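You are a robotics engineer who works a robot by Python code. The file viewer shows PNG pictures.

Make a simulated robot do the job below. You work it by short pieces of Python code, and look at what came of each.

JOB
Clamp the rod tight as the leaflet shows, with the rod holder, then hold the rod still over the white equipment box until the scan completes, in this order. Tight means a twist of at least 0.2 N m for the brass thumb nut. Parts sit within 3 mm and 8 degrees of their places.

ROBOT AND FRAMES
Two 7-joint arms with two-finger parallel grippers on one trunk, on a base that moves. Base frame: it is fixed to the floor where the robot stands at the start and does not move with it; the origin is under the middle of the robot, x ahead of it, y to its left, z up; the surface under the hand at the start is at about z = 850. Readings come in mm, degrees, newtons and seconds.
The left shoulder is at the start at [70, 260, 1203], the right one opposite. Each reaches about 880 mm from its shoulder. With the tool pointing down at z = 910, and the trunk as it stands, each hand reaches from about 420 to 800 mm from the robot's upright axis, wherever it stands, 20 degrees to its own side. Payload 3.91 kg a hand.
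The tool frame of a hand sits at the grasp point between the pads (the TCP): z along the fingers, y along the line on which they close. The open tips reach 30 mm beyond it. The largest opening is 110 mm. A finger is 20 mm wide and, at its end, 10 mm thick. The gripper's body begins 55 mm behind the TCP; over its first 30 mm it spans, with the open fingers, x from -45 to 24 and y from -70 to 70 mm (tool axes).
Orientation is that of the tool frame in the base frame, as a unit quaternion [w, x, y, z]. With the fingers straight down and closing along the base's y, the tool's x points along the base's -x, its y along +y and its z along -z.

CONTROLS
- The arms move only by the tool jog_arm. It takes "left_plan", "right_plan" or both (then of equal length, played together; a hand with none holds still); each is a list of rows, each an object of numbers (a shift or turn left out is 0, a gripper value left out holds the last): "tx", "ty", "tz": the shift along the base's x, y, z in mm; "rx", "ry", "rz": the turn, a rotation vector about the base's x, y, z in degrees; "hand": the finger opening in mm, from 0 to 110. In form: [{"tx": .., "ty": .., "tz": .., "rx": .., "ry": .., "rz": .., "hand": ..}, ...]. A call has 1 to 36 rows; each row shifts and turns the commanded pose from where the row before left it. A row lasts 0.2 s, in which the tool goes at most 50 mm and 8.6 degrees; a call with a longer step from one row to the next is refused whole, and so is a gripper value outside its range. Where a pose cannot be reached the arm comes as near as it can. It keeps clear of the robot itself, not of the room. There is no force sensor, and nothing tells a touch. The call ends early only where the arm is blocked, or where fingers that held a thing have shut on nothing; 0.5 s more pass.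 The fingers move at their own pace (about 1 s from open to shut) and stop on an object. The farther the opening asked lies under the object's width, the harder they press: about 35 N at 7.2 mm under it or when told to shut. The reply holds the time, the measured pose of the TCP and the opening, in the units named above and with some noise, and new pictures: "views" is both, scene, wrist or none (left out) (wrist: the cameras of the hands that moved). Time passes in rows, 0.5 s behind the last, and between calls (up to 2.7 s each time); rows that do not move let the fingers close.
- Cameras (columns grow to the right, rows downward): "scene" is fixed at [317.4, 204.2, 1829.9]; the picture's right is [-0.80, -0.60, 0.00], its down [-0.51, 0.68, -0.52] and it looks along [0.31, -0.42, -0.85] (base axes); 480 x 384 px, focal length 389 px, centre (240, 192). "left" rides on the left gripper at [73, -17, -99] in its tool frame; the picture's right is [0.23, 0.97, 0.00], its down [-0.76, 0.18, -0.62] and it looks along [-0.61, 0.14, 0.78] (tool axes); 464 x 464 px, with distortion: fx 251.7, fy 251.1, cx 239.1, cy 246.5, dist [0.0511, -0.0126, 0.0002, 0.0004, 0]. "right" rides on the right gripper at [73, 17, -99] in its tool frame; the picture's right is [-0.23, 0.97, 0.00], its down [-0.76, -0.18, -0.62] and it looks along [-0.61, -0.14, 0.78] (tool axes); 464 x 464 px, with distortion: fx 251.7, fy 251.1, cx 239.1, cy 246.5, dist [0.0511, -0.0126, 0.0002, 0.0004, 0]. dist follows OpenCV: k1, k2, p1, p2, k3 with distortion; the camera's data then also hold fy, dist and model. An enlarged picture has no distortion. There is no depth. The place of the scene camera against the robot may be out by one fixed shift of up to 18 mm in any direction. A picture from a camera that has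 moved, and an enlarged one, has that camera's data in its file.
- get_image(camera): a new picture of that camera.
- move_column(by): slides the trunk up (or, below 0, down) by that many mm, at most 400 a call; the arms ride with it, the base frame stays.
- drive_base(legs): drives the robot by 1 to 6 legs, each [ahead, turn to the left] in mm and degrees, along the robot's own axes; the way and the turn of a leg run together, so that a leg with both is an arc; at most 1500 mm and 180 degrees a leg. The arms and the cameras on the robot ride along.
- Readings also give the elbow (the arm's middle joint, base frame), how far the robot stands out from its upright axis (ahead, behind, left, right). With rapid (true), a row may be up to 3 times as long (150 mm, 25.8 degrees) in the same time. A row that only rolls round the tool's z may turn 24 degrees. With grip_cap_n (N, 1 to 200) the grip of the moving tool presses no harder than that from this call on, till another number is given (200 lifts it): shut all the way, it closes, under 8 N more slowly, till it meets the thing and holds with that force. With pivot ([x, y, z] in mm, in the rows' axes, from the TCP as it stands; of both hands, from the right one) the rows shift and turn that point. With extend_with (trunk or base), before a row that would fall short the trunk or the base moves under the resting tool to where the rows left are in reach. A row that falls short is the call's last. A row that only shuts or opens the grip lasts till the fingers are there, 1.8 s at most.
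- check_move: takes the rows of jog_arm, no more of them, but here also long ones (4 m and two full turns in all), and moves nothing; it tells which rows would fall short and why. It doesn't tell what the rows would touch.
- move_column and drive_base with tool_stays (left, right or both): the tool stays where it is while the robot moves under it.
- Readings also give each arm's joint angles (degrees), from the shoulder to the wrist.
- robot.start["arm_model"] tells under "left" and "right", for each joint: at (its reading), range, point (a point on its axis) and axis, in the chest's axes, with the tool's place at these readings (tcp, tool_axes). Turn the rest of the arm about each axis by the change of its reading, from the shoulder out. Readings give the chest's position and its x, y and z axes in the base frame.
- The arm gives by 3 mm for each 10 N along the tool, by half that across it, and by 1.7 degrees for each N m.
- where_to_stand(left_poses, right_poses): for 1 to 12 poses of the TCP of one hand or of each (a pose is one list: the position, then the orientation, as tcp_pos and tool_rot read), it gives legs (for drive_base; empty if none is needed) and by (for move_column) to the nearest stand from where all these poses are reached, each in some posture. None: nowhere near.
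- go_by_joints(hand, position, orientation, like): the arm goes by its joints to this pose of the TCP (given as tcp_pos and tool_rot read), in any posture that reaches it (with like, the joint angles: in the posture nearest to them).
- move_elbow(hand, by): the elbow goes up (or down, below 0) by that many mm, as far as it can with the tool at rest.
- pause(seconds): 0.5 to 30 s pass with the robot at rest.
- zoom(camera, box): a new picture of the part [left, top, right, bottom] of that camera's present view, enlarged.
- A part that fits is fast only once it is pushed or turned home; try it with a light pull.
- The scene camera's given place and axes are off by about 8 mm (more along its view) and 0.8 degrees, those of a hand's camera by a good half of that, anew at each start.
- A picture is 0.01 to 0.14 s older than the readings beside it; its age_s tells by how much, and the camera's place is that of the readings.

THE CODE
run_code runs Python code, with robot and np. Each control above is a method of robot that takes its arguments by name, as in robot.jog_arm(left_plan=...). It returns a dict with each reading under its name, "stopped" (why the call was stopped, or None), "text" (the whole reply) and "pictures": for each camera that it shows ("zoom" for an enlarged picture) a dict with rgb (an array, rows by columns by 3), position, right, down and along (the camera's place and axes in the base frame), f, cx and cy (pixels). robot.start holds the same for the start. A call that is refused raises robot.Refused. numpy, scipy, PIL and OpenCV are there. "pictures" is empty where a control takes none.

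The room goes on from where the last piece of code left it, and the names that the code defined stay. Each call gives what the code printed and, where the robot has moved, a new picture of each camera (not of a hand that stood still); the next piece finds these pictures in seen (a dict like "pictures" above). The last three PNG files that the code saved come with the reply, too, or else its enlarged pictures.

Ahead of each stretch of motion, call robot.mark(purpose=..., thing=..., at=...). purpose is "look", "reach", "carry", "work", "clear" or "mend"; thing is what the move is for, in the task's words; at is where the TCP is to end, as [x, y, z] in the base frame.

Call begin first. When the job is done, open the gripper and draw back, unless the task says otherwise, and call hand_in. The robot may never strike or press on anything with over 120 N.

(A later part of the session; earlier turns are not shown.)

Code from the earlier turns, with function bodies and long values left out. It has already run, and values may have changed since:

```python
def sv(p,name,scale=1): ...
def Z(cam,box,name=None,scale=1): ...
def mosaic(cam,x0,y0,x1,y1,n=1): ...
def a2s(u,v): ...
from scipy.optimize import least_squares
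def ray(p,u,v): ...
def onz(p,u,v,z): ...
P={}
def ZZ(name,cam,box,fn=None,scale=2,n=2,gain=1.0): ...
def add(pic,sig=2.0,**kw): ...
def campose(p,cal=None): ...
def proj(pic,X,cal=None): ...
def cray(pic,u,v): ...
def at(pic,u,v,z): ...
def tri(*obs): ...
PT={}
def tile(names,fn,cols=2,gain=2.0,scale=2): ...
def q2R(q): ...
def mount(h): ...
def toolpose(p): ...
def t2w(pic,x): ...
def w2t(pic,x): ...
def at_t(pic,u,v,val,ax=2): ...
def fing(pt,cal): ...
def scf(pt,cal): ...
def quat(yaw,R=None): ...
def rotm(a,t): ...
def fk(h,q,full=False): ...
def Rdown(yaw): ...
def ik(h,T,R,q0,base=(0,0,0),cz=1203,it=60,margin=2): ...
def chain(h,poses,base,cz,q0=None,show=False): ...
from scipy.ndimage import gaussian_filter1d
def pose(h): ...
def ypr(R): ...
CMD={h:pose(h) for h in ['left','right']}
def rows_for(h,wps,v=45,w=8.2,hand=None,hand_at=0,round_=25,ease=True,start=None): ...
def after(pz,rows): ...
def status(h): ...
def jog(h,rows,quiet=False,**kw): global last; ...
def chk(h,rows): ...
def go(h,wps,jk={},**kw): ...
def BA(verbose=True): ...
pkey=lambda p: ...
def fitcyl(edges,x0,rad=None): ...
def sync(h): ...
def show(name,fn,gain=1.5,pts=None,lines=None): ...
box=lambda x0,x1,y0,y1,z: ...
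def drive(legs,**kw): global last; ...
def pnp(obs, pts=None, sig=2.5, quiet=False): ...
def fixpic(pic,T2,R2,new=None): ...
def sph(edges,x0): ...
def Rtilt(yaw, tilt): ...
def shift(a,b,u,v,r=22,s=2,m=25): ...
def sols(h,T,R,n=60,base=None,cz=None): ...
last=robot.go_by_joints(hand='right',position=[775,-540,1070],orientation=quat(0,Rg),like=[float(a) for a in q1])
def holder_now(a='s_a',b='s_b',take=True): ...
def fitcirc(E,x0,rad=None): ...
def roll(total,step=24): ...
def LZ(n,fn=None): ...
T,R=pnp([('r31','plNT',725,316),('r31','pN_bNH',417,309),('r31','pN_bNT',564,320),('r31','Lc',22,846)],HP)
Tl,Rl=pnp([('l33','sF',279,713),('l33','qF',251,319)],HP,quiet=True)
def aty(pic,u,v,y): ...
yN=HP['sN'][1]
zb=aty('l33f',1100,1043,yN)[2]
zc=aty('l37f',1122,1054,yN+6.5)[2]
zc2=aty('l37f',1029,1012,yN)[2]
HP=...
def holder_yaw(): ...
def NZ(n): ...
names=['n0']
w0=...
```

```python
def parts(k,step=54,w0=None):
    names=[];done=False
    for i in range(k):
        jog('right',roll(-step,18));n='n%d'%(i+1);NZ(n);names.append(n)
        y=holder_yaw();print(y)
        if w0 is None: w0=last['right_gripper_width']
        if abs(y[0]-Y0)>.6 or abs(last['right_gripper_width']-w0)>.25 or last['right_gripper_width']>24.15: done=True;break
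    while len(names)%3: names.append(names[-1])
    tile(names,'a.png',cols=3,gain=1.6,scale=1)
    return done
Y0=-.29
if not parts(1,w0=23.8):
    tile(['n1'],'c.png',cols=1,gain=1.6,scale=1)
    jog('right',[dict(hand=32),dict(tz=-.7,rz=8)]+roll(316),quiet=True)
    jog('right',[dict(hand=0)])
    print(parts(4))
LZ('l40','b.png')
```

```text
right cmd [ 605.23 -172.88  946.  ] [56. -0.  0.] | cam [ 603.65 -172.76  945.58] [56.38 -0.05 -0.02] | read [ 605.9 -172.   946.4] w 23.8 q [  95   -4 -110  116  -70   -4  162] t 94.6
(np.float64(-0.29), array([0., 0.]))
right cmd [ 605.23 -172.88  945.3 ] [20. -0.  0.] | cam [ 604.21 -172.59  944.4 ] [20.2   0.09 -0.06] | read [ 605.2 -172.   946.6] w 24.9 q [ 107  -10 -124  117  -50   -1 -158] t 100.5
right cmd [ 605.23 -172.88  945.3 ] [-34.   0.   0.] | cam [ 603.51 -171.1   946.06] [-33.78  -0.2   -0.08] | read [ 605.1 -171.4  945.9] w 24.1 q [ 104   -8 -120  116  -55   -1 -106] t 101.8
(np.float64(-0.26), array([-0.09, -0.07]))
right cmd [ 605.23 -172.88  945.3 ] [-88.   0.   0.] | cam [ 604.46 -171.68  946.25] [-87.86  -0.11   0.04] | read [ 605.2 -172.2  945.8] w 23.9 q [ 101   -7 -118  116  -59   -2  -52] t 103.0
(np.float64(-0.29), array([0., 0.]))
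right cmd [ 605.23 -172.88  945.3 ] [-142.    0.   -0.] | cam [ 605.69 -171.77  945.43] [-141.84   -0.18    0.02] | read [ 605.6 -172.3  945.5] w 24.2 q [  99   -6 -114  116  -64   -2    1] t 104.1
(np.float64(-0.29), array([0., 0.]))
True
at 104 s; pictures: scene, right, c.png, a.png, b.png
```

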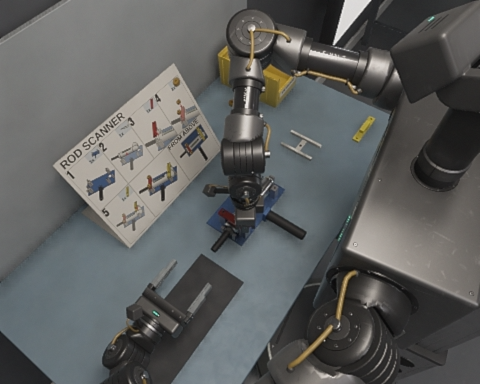

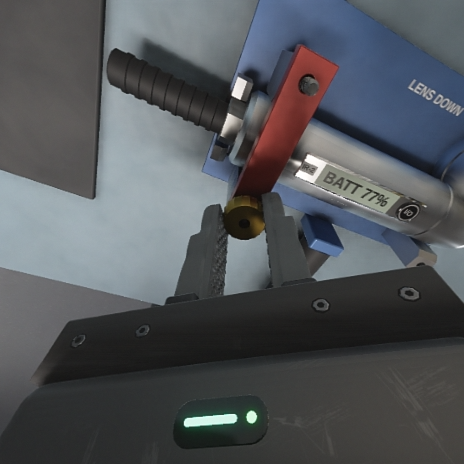

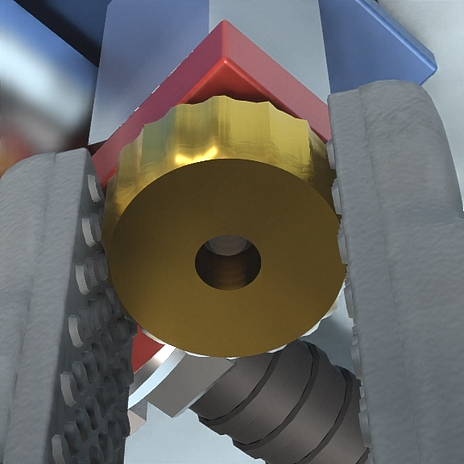

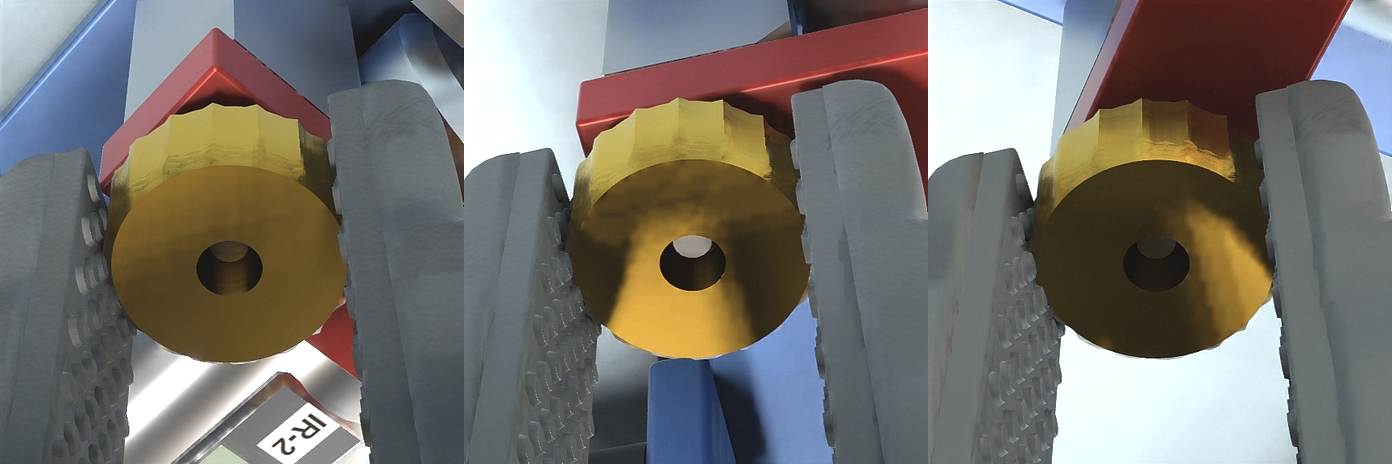

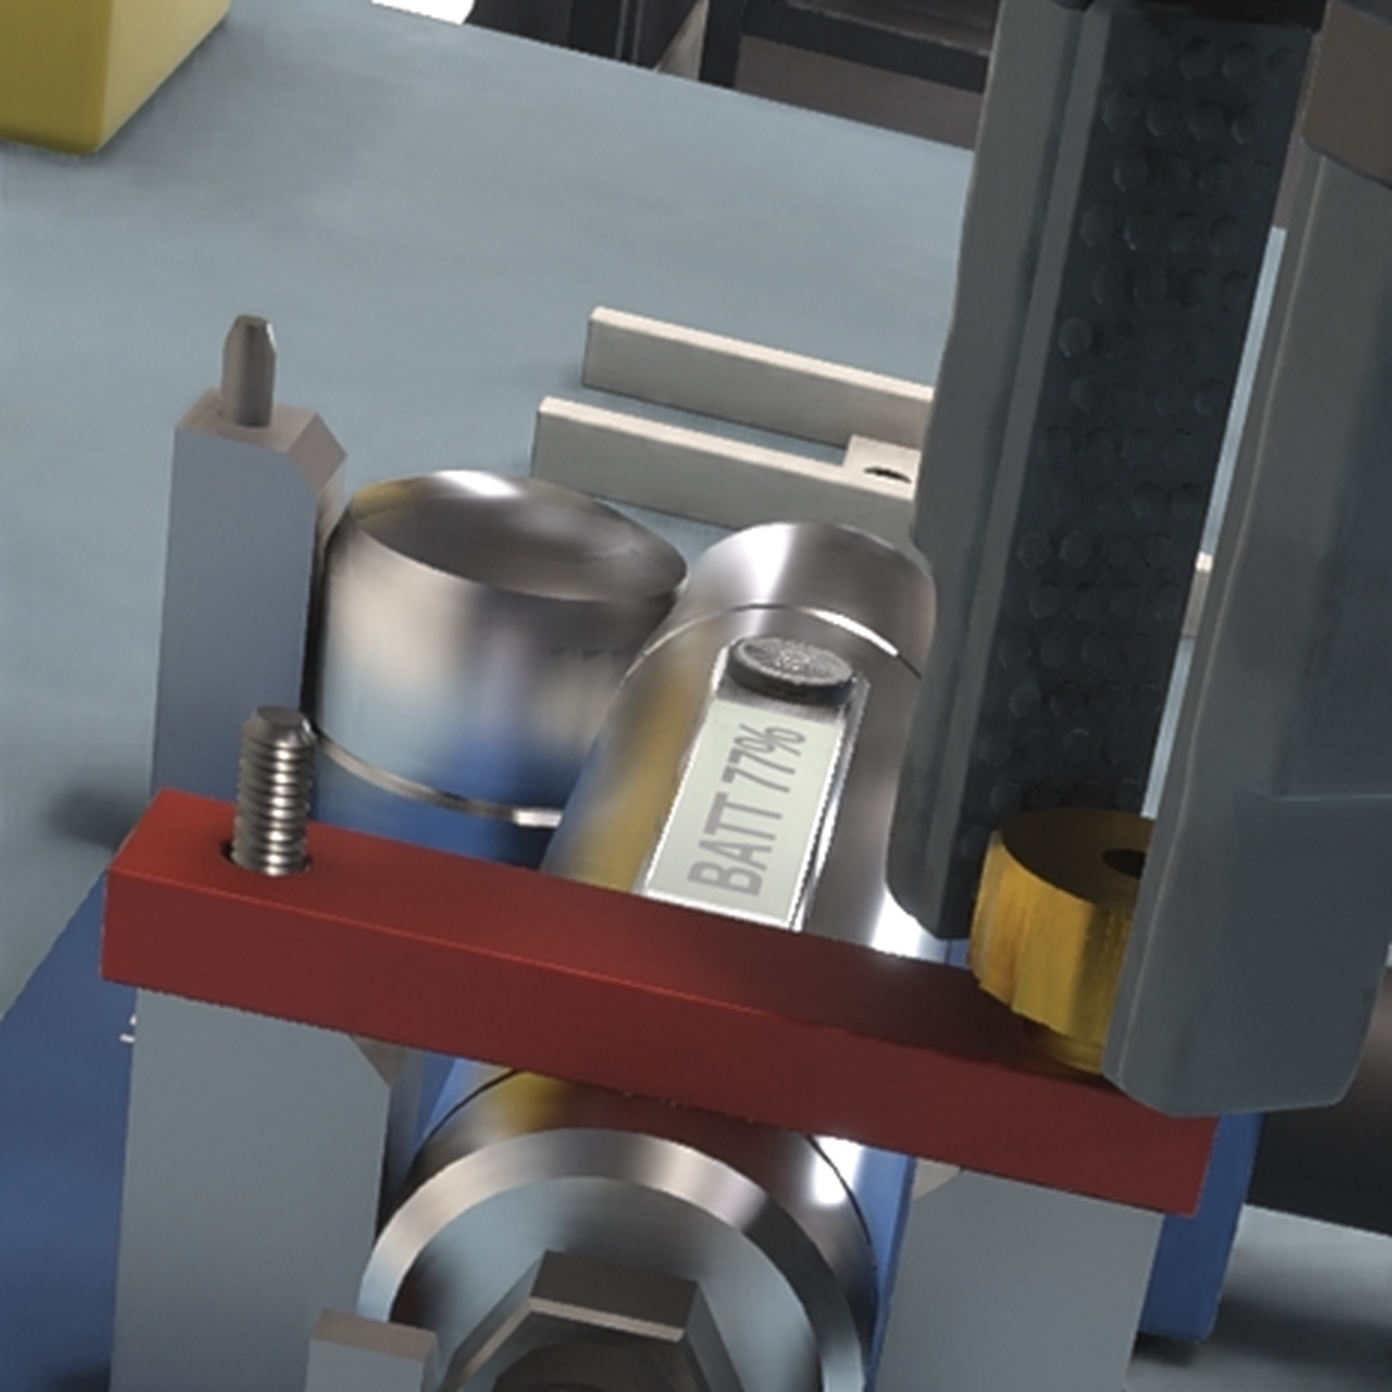

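```python
P['m0']=P['n3'];names=['m0']
for i in range(2):
    jog('right',roll(-13,7));n='m%d'%(i+1);NZ(n);names.append(n);y=holder_yaw();print(y,last['right_joint angles'][6])
    if abs(y[0]-Y0)>.6:break
tile(names,'a.png',cols=len(names),gain=1.6,scale=1)
```

```text
right cmd [ 605.23 -172.88  945.3 ] [-155.    0.   -0.] | cam [ 605.59 -172.38  945.91] [-154.78   -0.22    0.11] | read [ 605.6 -172.3  945.5] w 23.9 q [  98   -5 -113  116  -65   -2   14] t 104.9
(np.float64(-0.29), array([0., 0.])) 13.9
right cmd [ 605.23 -172.88  945.3 ] [-168.    0.   -0.] | cam [ 606.17 -171.96  944.86] [-167.7     0.07   -0.42] | read [ 605.4 -172.6  945.5] w 24.4 q [  98   -5 -112  116  -67   -3   27] t 105.7
(np.float64(-0.29), array([0., 0.])) 27.2
at 106 s; pictures: scene, right, a.png
```

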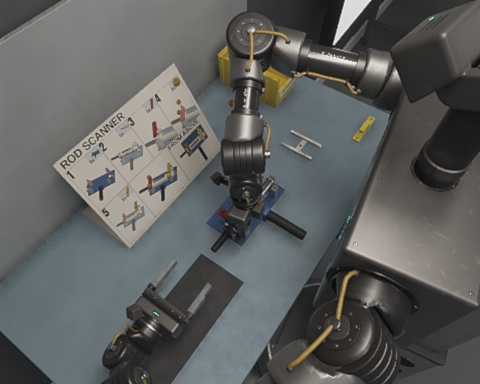

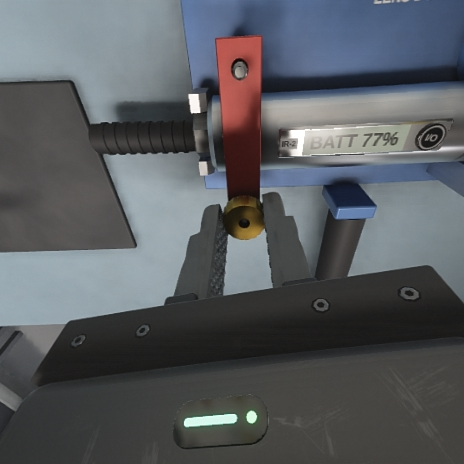

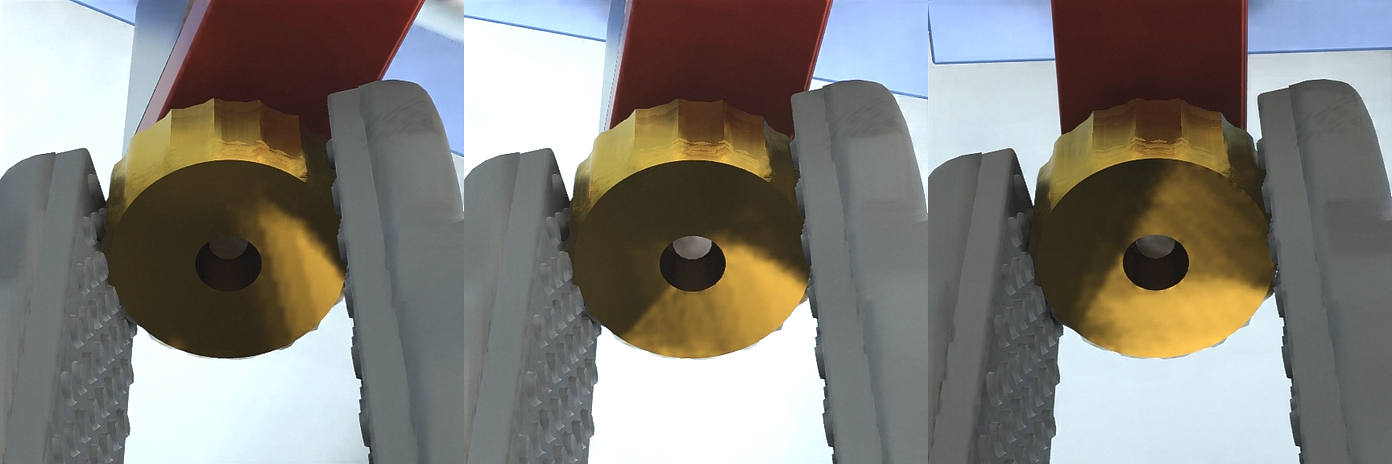

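```python
from scipy.ndimage import map_coordinates
def edge_dir(pic,A,B,n=40,wid=4,sign=None):
    A=np.array(A,float);B=np.array(B,float);d=(B-A)/np.linalg.norm(B-A);nn=np.array([-d[1],d[0],0])
    G=P[pic]['rgb'].mean(2);ts=np.linspace(0,1,n);os_=np.linspace(-wid,wid,81);pts=[]
    for t in ts:
        X=A+(B-A)*t+os_[:,None]*nn;uv=proj(pic,X)/P[pic]['scale']-.5
        if uv.min()<2 or uv.max()>460: continue
        g=gaussian_filter1d(map_coordinates(G,[uv[:,1],uv[:,0]],order=1),4,order=1);g=np.abs(g)
        k=g.argmax()
        if 8<k<72 and g[k]>1: w=g[k-8:k+9]**2;pts.append((t*np.linalg.norm(B-A),(os_[k-8:k+9]*w).sum()/w.sum()))
    pts=np.array(pts)
    if len(pts)<12: return np.nan,0,0
    s=least_squares(lambda x:x[0]+x[1]*pts[:,0]-pts[:,1],[np.median(pts[:,1]),0],loss='cauchy',f_scale=.1)
    return np.degrees(np.arctan(s.x[1])),len(pts),float(np.median(np.abs(s.fun)))
def true_yaw():
    ZZ('y','right',[0,0,464,464],n=1,scale=1)
    a=edge_dir('y',PT['matNH']+(PT['matFH']-PT['matNH'])*.03,PT['matFH']-(PT['matFH']-PT['matNH'])*.03)
    y=ypr(toolpose('y')[1])[0];c=ypr(CMD['right'][1])[0];wrap=lambda v:(v+180)%360-180
    rd=ypr(q2R(last['right_tool_rot']))[0]
    return 'lag cam %.2f read %.2f vis %.2f'%(wrap(y-c),wrap(rd-c),wrap(y-a[0]-c)),a[1:]
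print(true_yaw())
names=[]
for i in range(3):
    jog('right',[dict(rz=-2.5),dict(rz=-2.5)],grip_cap_n=22,quiet=True);n='m%d'%(i+1);NZ(n);names.append(n);y=holder_yaw();print(y,last['right_gripper_width'],true_yaw())
    if abs(y[0]-Y0)>.6:break
tile(names,'a.png',cols=len(names),gain=1.6,scale=1)
```

```text
('lag cam 0.30 read 0.29 vis 0.76', (39, 0.057224820714029345))
(np.float64(-0.29), array([0., 0.])) 24.0 ('lag cam 0.43 read 0.45 vis 1.35', (36, 0.03903075819815893))
(np.float64(-0.29), array([0., 0.])) 24.0 ('lag cam 0.36 read 0.29 vis nan', (0, 0))
(np.float64(-0.29), array([0., 0.])) 24.0 ('lag cam 0.68 read 0.59 vis nan', (0, 0))
at 108 s; pictures: scene, right, a.png
```

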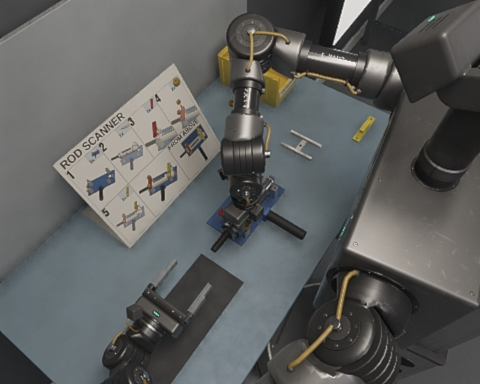

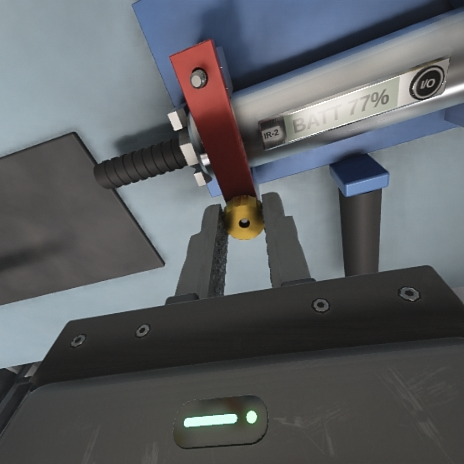

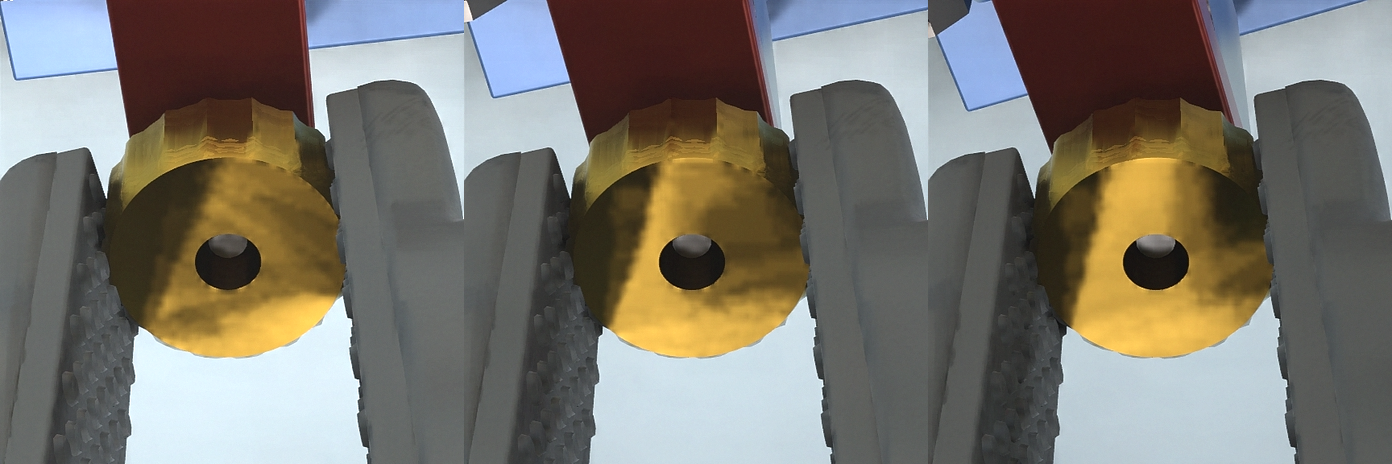

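```python
wrap=lambda v:(v+180)%360-180
def lag():
    c=ypr(CMD['right'][1])[0];return (wrap(ypr(pose('right')[1])[0]-c)+wrap(ypr(q2R(last['right_tool_rot']))[0]-c))/2
names=[]
for i in range(3):
    jog('right',[dict(rz=-2.),dict(rz=-2.)],quiet=True);n='m%d'%(i+1);NZ(n);names.append(n);y=holder_yaw();l=lag();print(y,last['right_gripper_width'],l)
    if abs(y[0]-Y0)>.6 or l>.95:break
tile(names,'a.png',cols=len(names),gain=1.6,scale=1)
```

```text
(np.float64(-0.29), array([0., 0.])) 24.0 0.6196875983500121
(np.float64(-0.29), array([0., 0.])) 23.8 0.5356310192689762
(np.float64(-0.29), array([0., 0.])) 24.4 0.7589353169518205
at 110 s; pictures: scene, right, a.png
```

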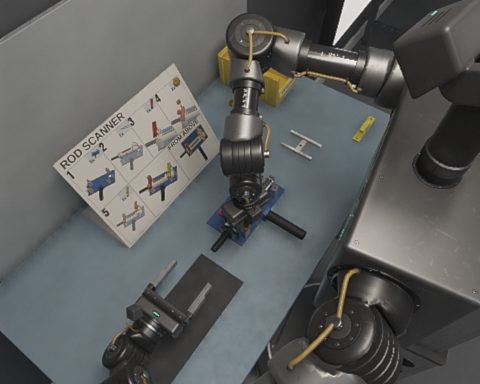

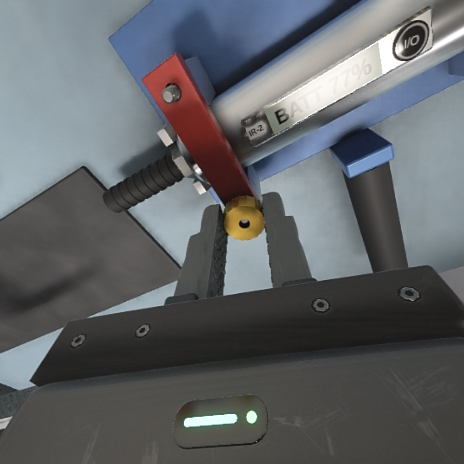

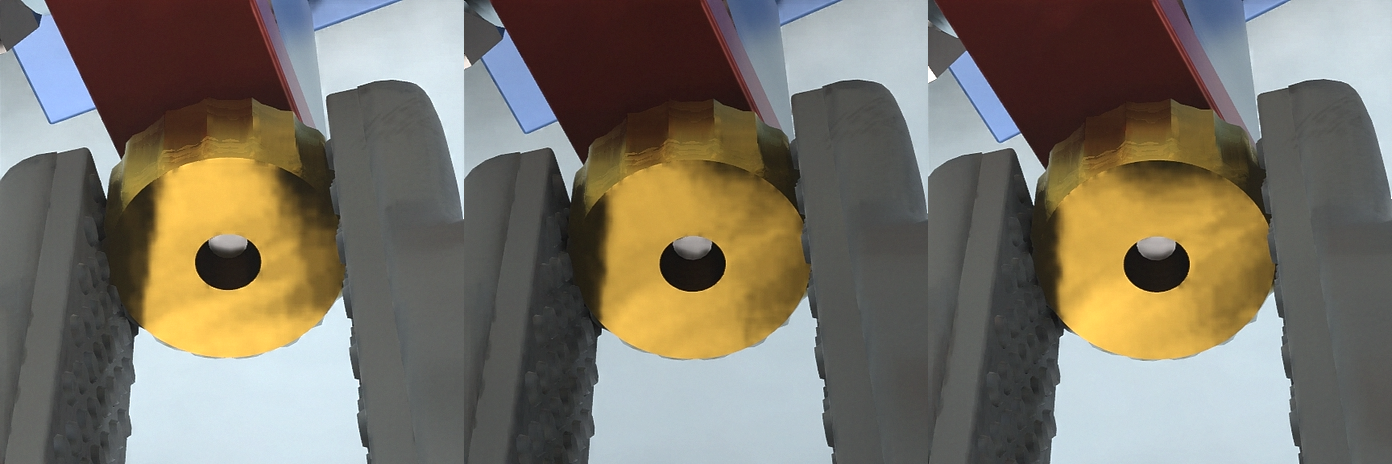

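```python
names=[]
for i in range(3):
    jog('right',[dict(rz=-2.),dict(rz=-2.)],grip_cap_n=200,quiet=True);n='m%d'%(i+1);NZ(n);names.append(n);y=holder_yaw();l=lag();print(y,last['right_gripper_width'],l)
    if abs(y[0]-Y0)>.6 or l>1.05:break
tile(names,'a.png',cols=len(names),gain=1.6,scale=1)
ZZ('t0','right',[70,0,370,300])
```

```text
(np.float64(-0.29), array([0., 0.])) 24.2 0.7979658955709681
(np.float64(-0.29), array([0., 0.])) 24.3 1.115912609743006
at 112 s; pictures: scene, right, a.png
```

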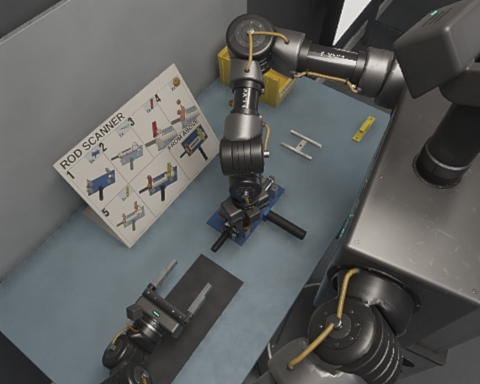

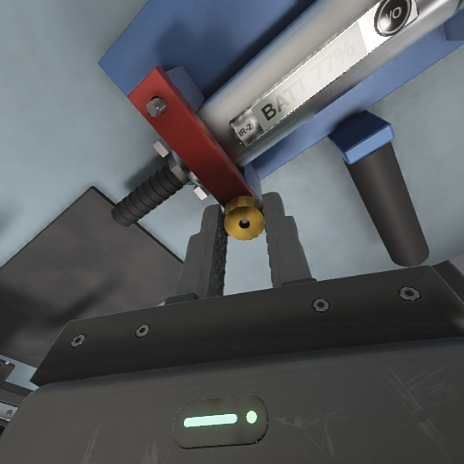

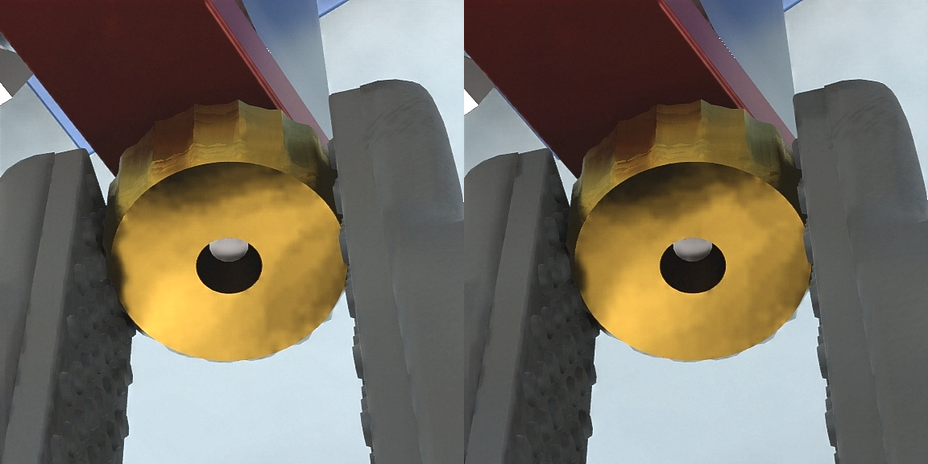

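```python
robot.mark(purpose='clear',thing='brass thumb nut',at=[605,-175,985])
jog('right',[dict(hand=42)]);print('lag free',lag())
ZZ('t1','right',[70,0,370,300])
def springback(a,b,pts):
    A=[];B=[]
    for X in pts:
        u=proj(a,X)
        if u.min()<50 or u.max()>870: continue
        s,c=shift(a,b,*u,r=14,m=8)
        if c>.9:A.append(at(a,*u,X[2])[:2]);B.append(at(a,*(u+s),X[2])[:2])
    A=np.array(A);B=np.array(B);H=(A-A.mean(0)).T@(B-B.mean(0));return len(A),-np.degrees(np.arctan2(H[0,1]-H[1,0],H[0,0]+H[1,1]))
print('springback',springback('t0','t1',[HP['plFT'],HP['sF'],HP['bNH'],HP['bFT'],PT['matFH'],HP['Lc']]))
n2=PT['nut2']
robot.mark(purpose='reach',thing='brass thumb nut',at=[float(n2[0]),float(n2[1]),885])
T0,R0=CMD['right']
go('right',[(T0+[0,-2,45],R0),([770,-450,1000],240),([n2[0]-10,n2[1]+8,975],270),([n2[0],n2[1],935],270),([n2[0],n2[1],908],270)],v=42,round_=14)
ZZ('r34','right',[160,110,320,270],'a.png',gain=1.8,scale=2)
ZZ('l41','left',[70,50,170,150],'b.png',gain=1.3)
ZZ('s27','scene',[200,190,280,254],'c.png',gain=1.6)
```

```text
right cmd [ 605.23 -172.88  945.3 ] [157.   0.  -0.] | cam [ 606.06 -172.35  945.65] [157.16   0.03   0.03] | read [ 604.7 -171.1  944.8] w 42.2 q [  95   -4 -111  115  -69   -4   61] t 112.1
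lag free 0.2121164144675305
springback (4, np.float64(-1.7781254446557568))
right cmd [ 934.78 -544.89  908.  ] [-90.   0.   0.] | cam [ 934.84 -543.67  907.85] [-89.92  -0.03   0.04] | read [ 934.7 -543.7  908.3] w 42.2 q [  93   34 -127   60  -60   19 -139] t 116.4
at 116 s; pictures: scene, right, a.png, b.png, c.png
```

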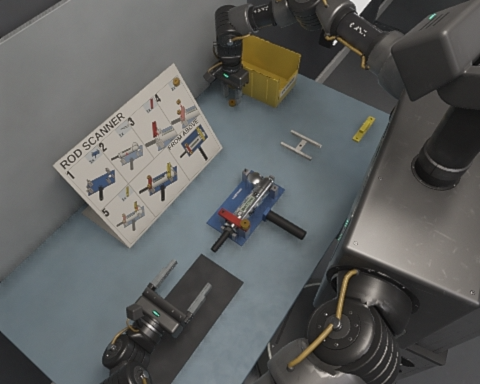

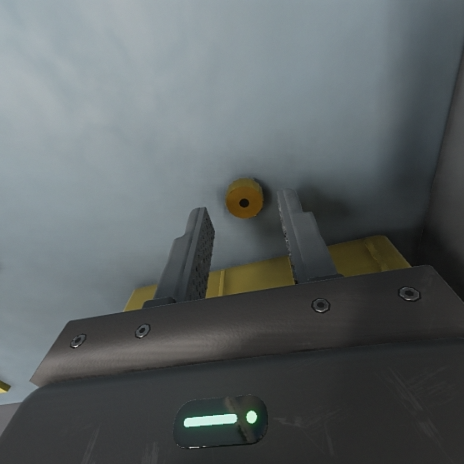

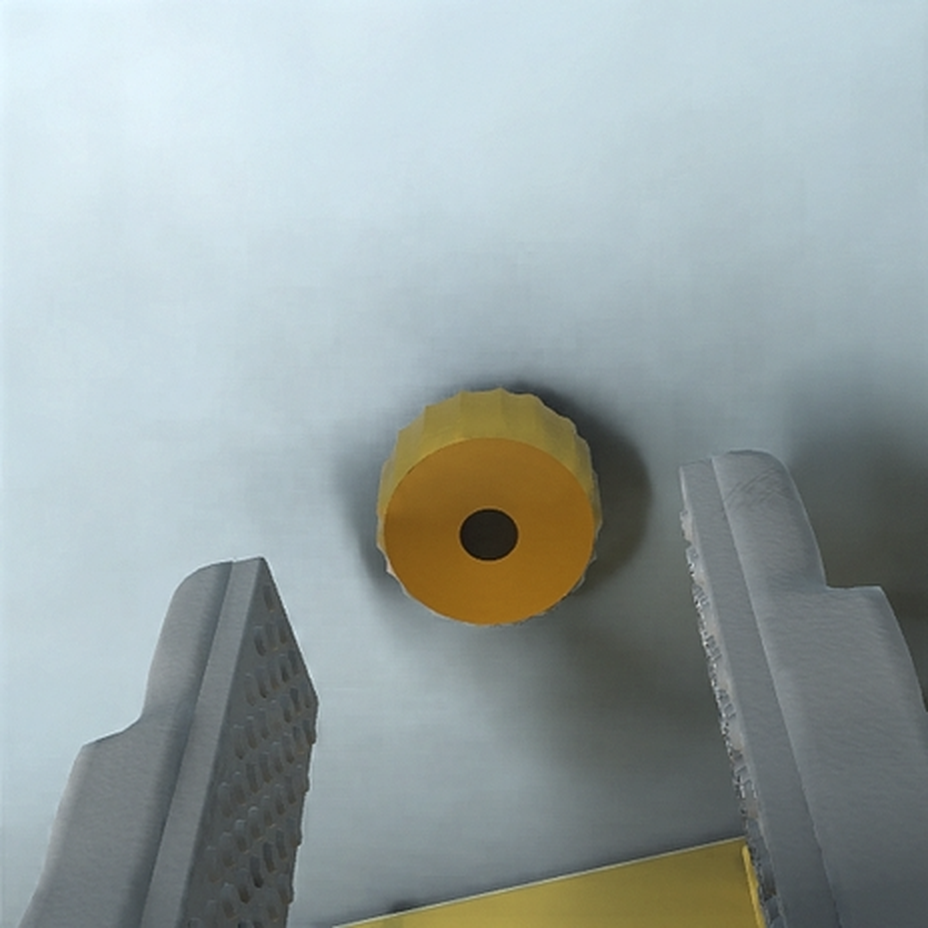

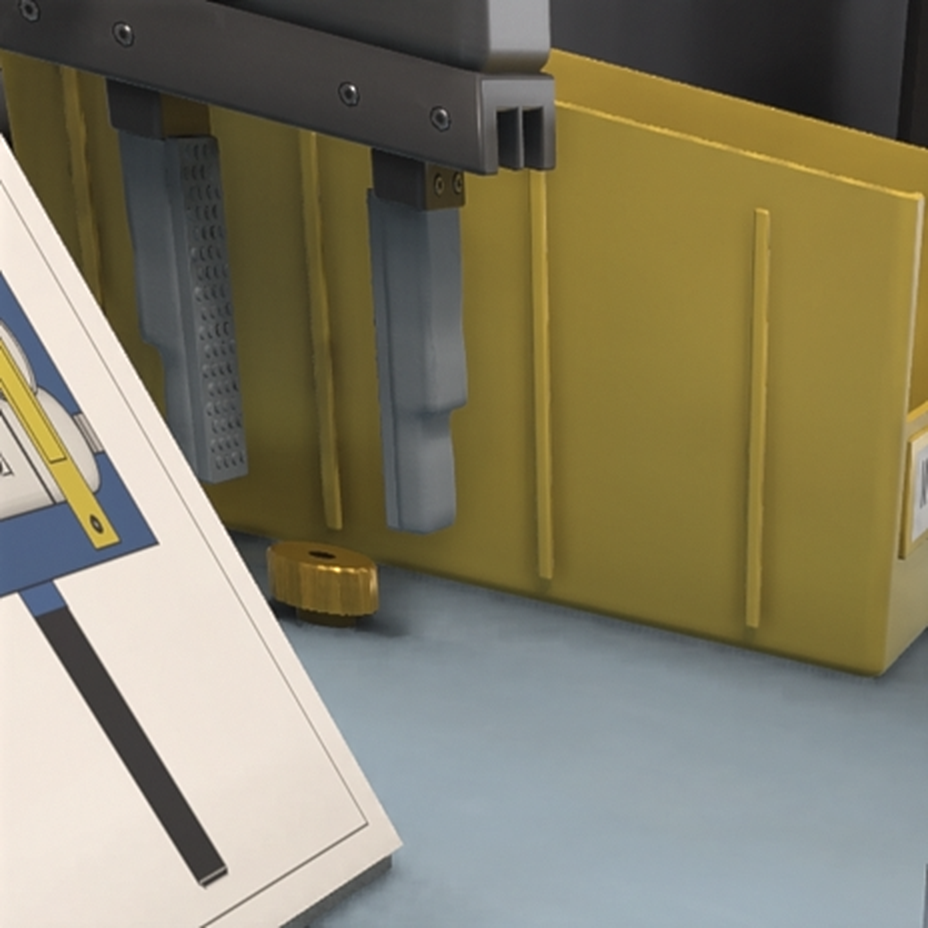

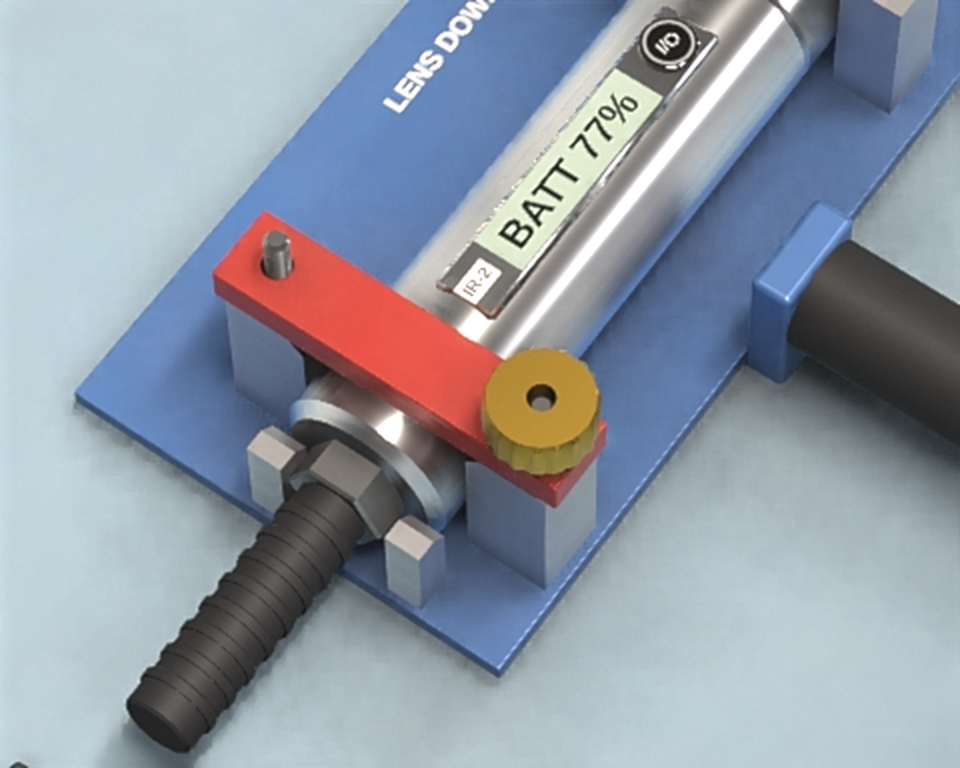

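```python
nt=at_t('r34',488.5,535,42.9);print(nt)
T0,R0=CMD['right']
go('right',[(T0+[nt[1],nt[0],-23],R0)],v=10)
jog('right',[dict(hand=0)],grip_cap_n=20)
ZZ('r35','right',[160,110,320,270],'c.png',gain=1.8,scale=2)
sF=PT['sF'];zh=962.5
robot.mark(purpose='carry',thing='brass thumb nut',at=[float(sF[0]),float(sF[1]),950])
if last['right_gripper_width']>22:
    T0,R0=CMD['right']
    go('right',[(T0+[-3,4,85],270),([790,-460,1000],300),([sF[0]+3,sF[1]-12,zh+16],364),([sF[0]-.6,sF[1]-.8,zh],367)],v=42,round_=12)
    print([l for l in last['text'].split('\n') if 'allow' in l])
    ZZ('r36','right',[120,70,360,310],'a.png',gain=1.5,scale=3);LZ('l42','b.png')
```

```text
[-0.38  0.01 42.9 ]
right cmd [ 934.79 -545.26  885.  ] [-90.   0.   0.] | cam [ 933.63 -545.15  884.3 ] [-90.07   0.07  -0.01] | read [ 934.5 -544.3  885.6] w 42.2 q [  90   33 -127   58  -58   19 -139] t 117.6
right cmd [ 934.79 -545.26  885.  ] [-90.   0.   0.] | cam [ 933.48 -544.98  884.63] [-90.07   0.06   0.02] | read [ 934.3 -544.1  885.9] w 24.8 q [  90   33 -127   58  -58   19 -139] t 119.3
right cmd [ 677.09 -171.33  962.5 ] [ 7. -0. -0.] | cam [ 676.37 -171.68  963.09] [ 6.95  0.11 -0.09] | read [ 677.4 -171.2  962.4] w 24.8 q [ 101   -1 -116  105  -62    4 -161] t 123.0
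["right joints allow a turn about the tool's z of: [330.0, -10.0]"]
at 123 s; pictures: scene, right, c.png, a.png, b.png
```

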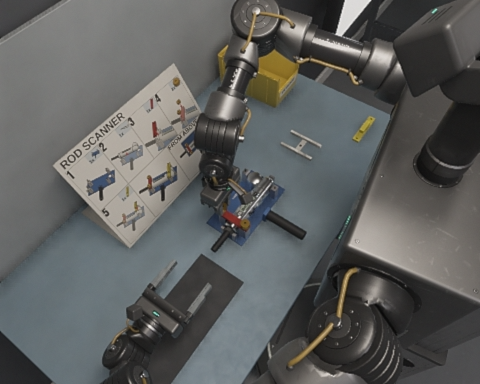

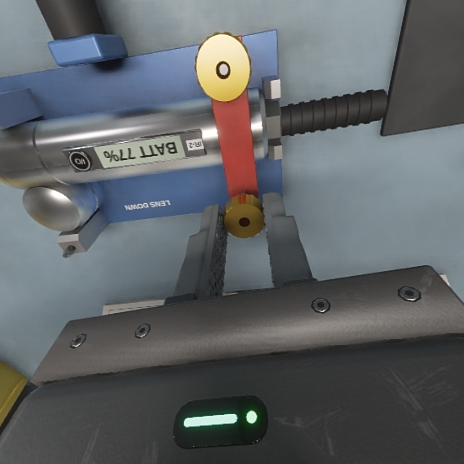

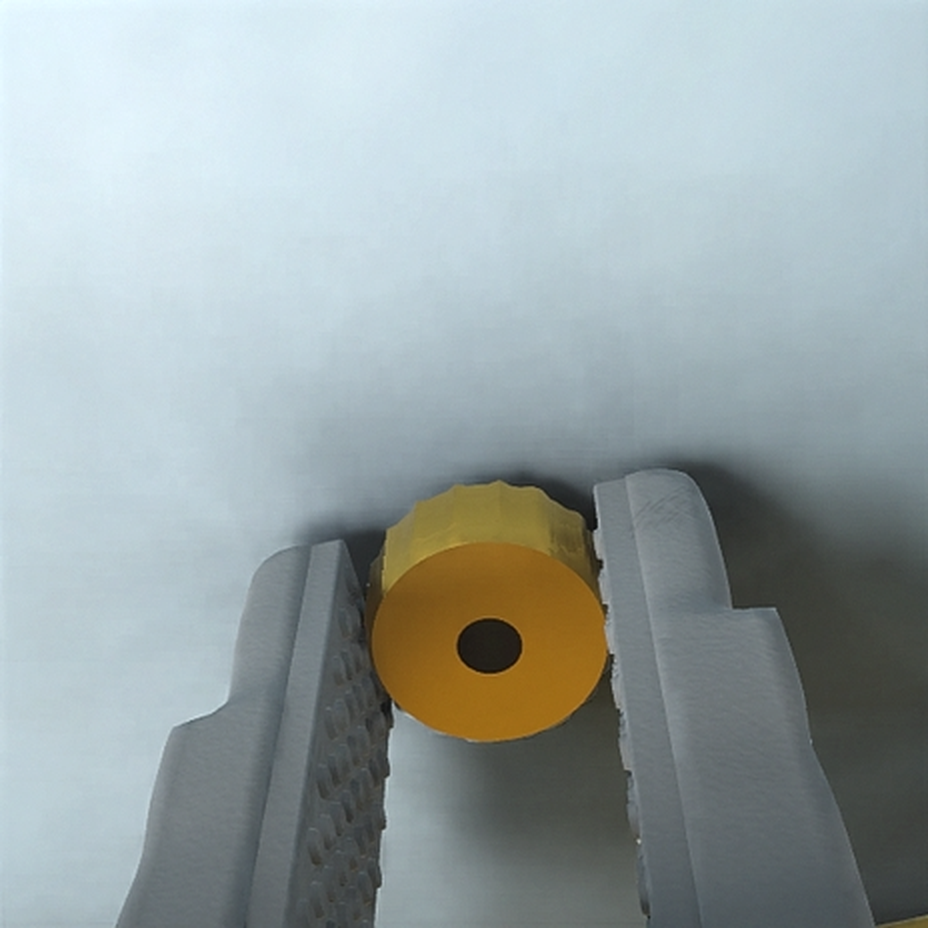

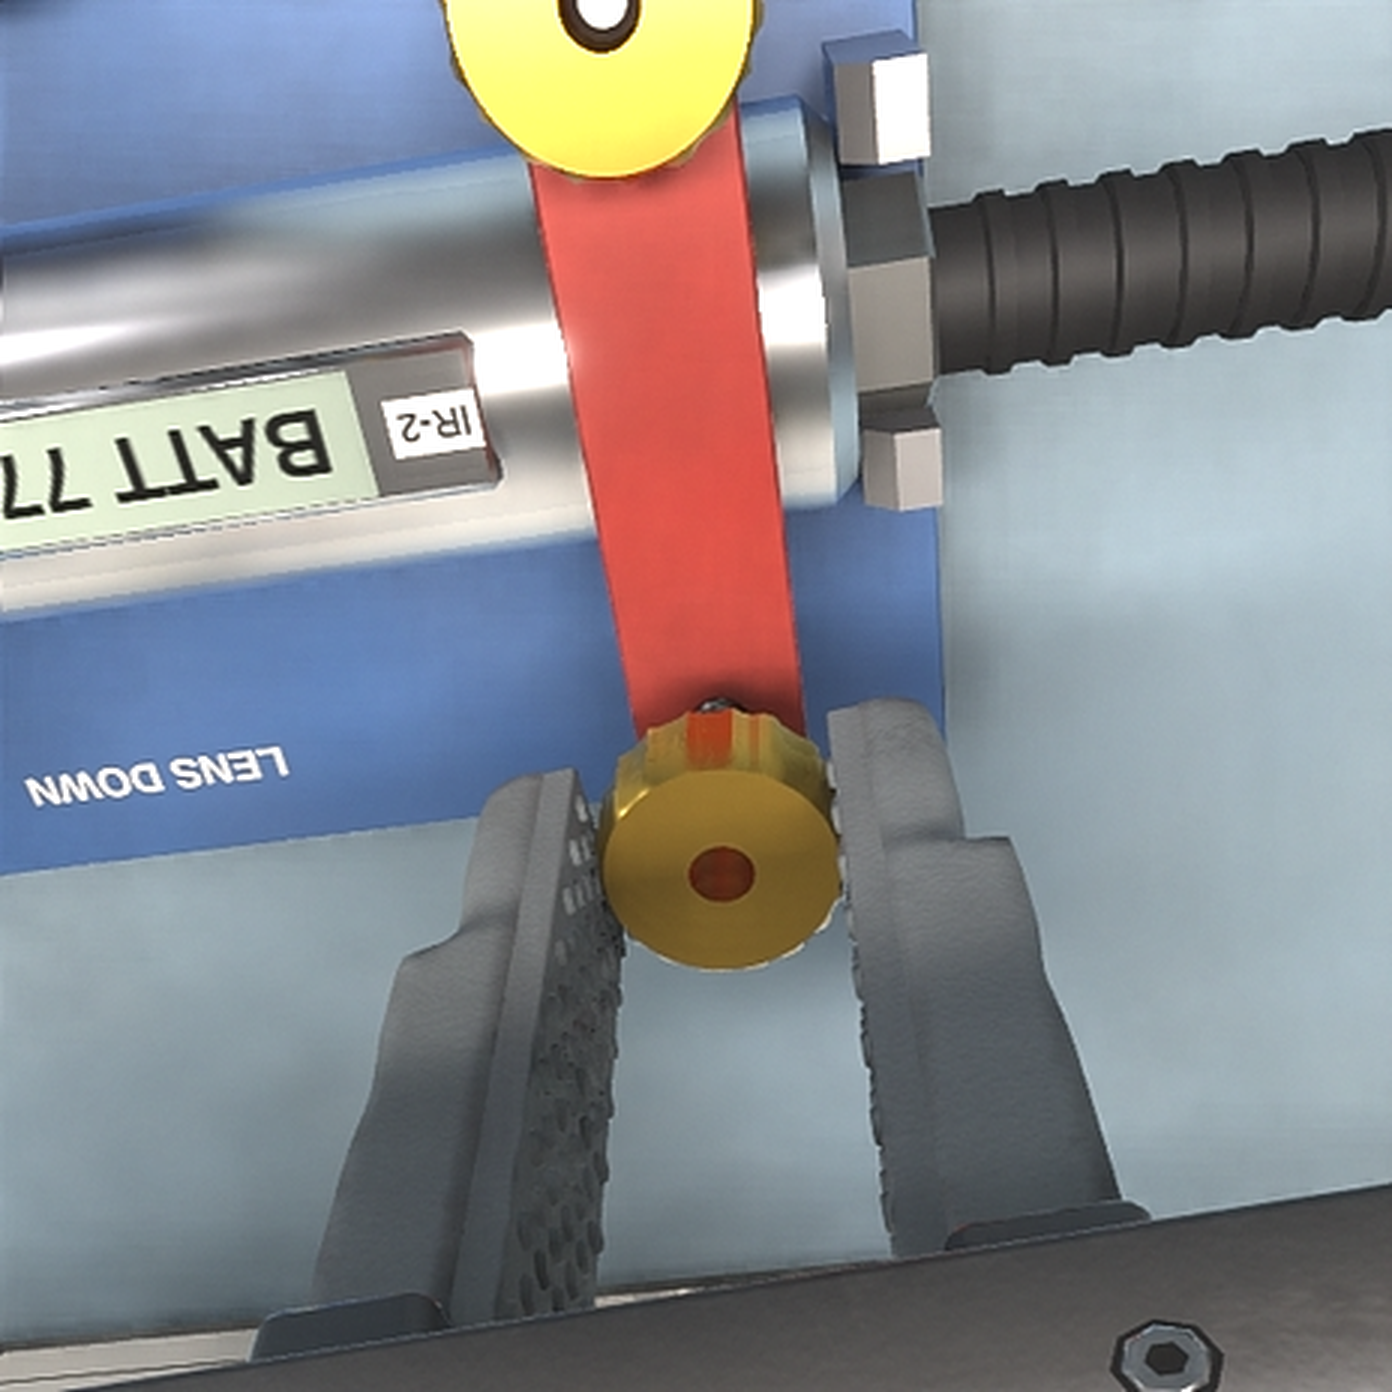

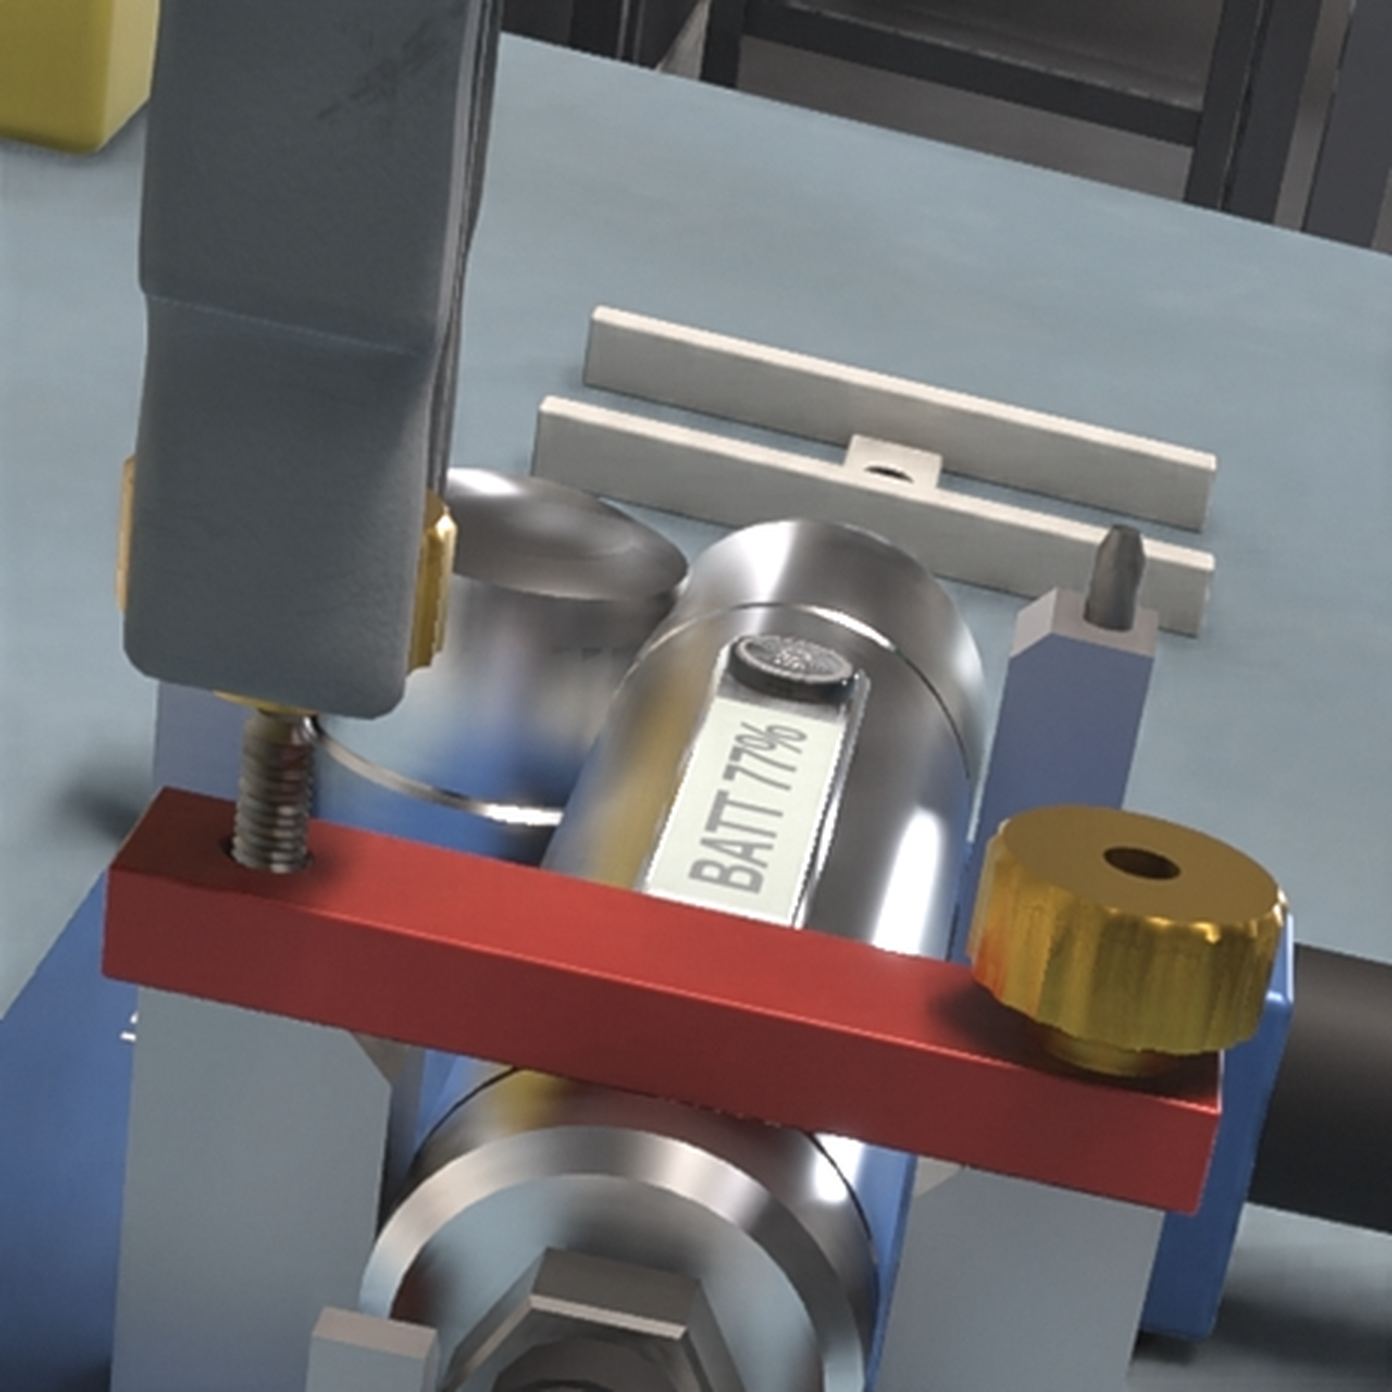

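```python
HP=holder_now('s27','s21',False)
Tl,Rl=pnp([('l42','sF',279,713),('l42','qF',251,319),('l42','qN',1126,531),('l42','sN',1129,910)],HP,quiet=True);fixpic('l42',Tl,Rl)
yF=HP['sF'][1];a,b=aty('l42f',119,530,yF),aty('l42f',450,590,yF);print('nut x',(a+b)/2-HP['sF'],a-b)
a,b=aty('l42f',241,745,yF),aty('l42f',313,757,yF);print('stud x',(a+b)/2-HP['sF'])
T,R=pnp([('r36','sN',602,3),('r36','Lc',283,746)],HP);fixpic('r36',T,R)
nt=at_t('r36',722,874,20.3);print(nt,T+R@nt-HP['sF'])
print('bar edges',at('r36f',633,715,910.3)-HP['sF'],at('r36f',802,700,910.3)-HP['sF'],'stud front',at('r36f',716,700,910.3)-HP['sF'])
```

```text
holder n 6 turn -0.32 sN [-0.18  0.   -0.  ] sF [-0.17 -0.4  -0.  ]
nut x [ 0.5  -0.   12.54] [26.56  0.   -1.57]
stud x [-0.19 -0.   -3.11]
pnp d [-0.03  1.02  0.92 -0.01 -0.   -0.2 ] -> [ 676.34 -170.65  964.01] [ 6.75  0.1  -0.09] res [ 0.25 -0.02 -0.39  0.1 ]
[-0.49 -0.07 20.3 ] [-0.65  0.29 21.08]
bar edges [ -2.28  -9.73 -12.33] [ -1.78  10.14 -12.33] stud front [ -3.     0.18 -12.33]
at 123 s; pictures: none, as the robot has not moved
```

```python
print(aty('l42f',123,461,yF)-HP['sF'],aty('l30f',993,662,yN)-HP['sN'])
jog('right',[dict(tx=-.5,ty=-.1,tz=-1.5),dict(tz=-2),dict(tz=-2),dict(tz=-2)])
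LZ('l43','c.png');s=shift('l42','l43',400,660,s=3,m=40);print(s)
if s[0][1]>70:
    jog('right',[dict(tz=-3),dict(tz=-2.5),dict(tz=-1.5)])
    LZ('l44','b.png');print(shift('l43','l44',400+s[0][0],660+s[0][1],s=3,m=40))
ZZ('r37','right',[160,110,320,270],'a.png',gain=1.5,scale=2)
```

```text
[13.8  -0.   17.21] [15.23 -0.3  17.56]
right cmd [ 676.59 -171.43  955.  ] [ 7. -0. -0.] | cam [ 675.35 -171.25  955.83] [ 7.4  -0.03 -0.09] | read [ 676.4 -170.7  954.6] w 24.8 q [ 100   -2 -116  105  -62    3 -162] t 124.1
(array([ 0.75, 79.5 ]), 0.73)
right cmd [ 676.59 -171.43  948.  ] [ 7. -0. -0.] | cam [ 675.92 -170.66  951.6 ] [ 7.3   0.1  -0.09] | read [ 675.9 -169.8  951.9] w 24.8 q [  99   -2 -117  105  -62    2 -162] t 124.9
(array([-15. ,  49.5]), 0.74)
at 125 s; pictures: scene, right, c.png, b.png, a.png
```

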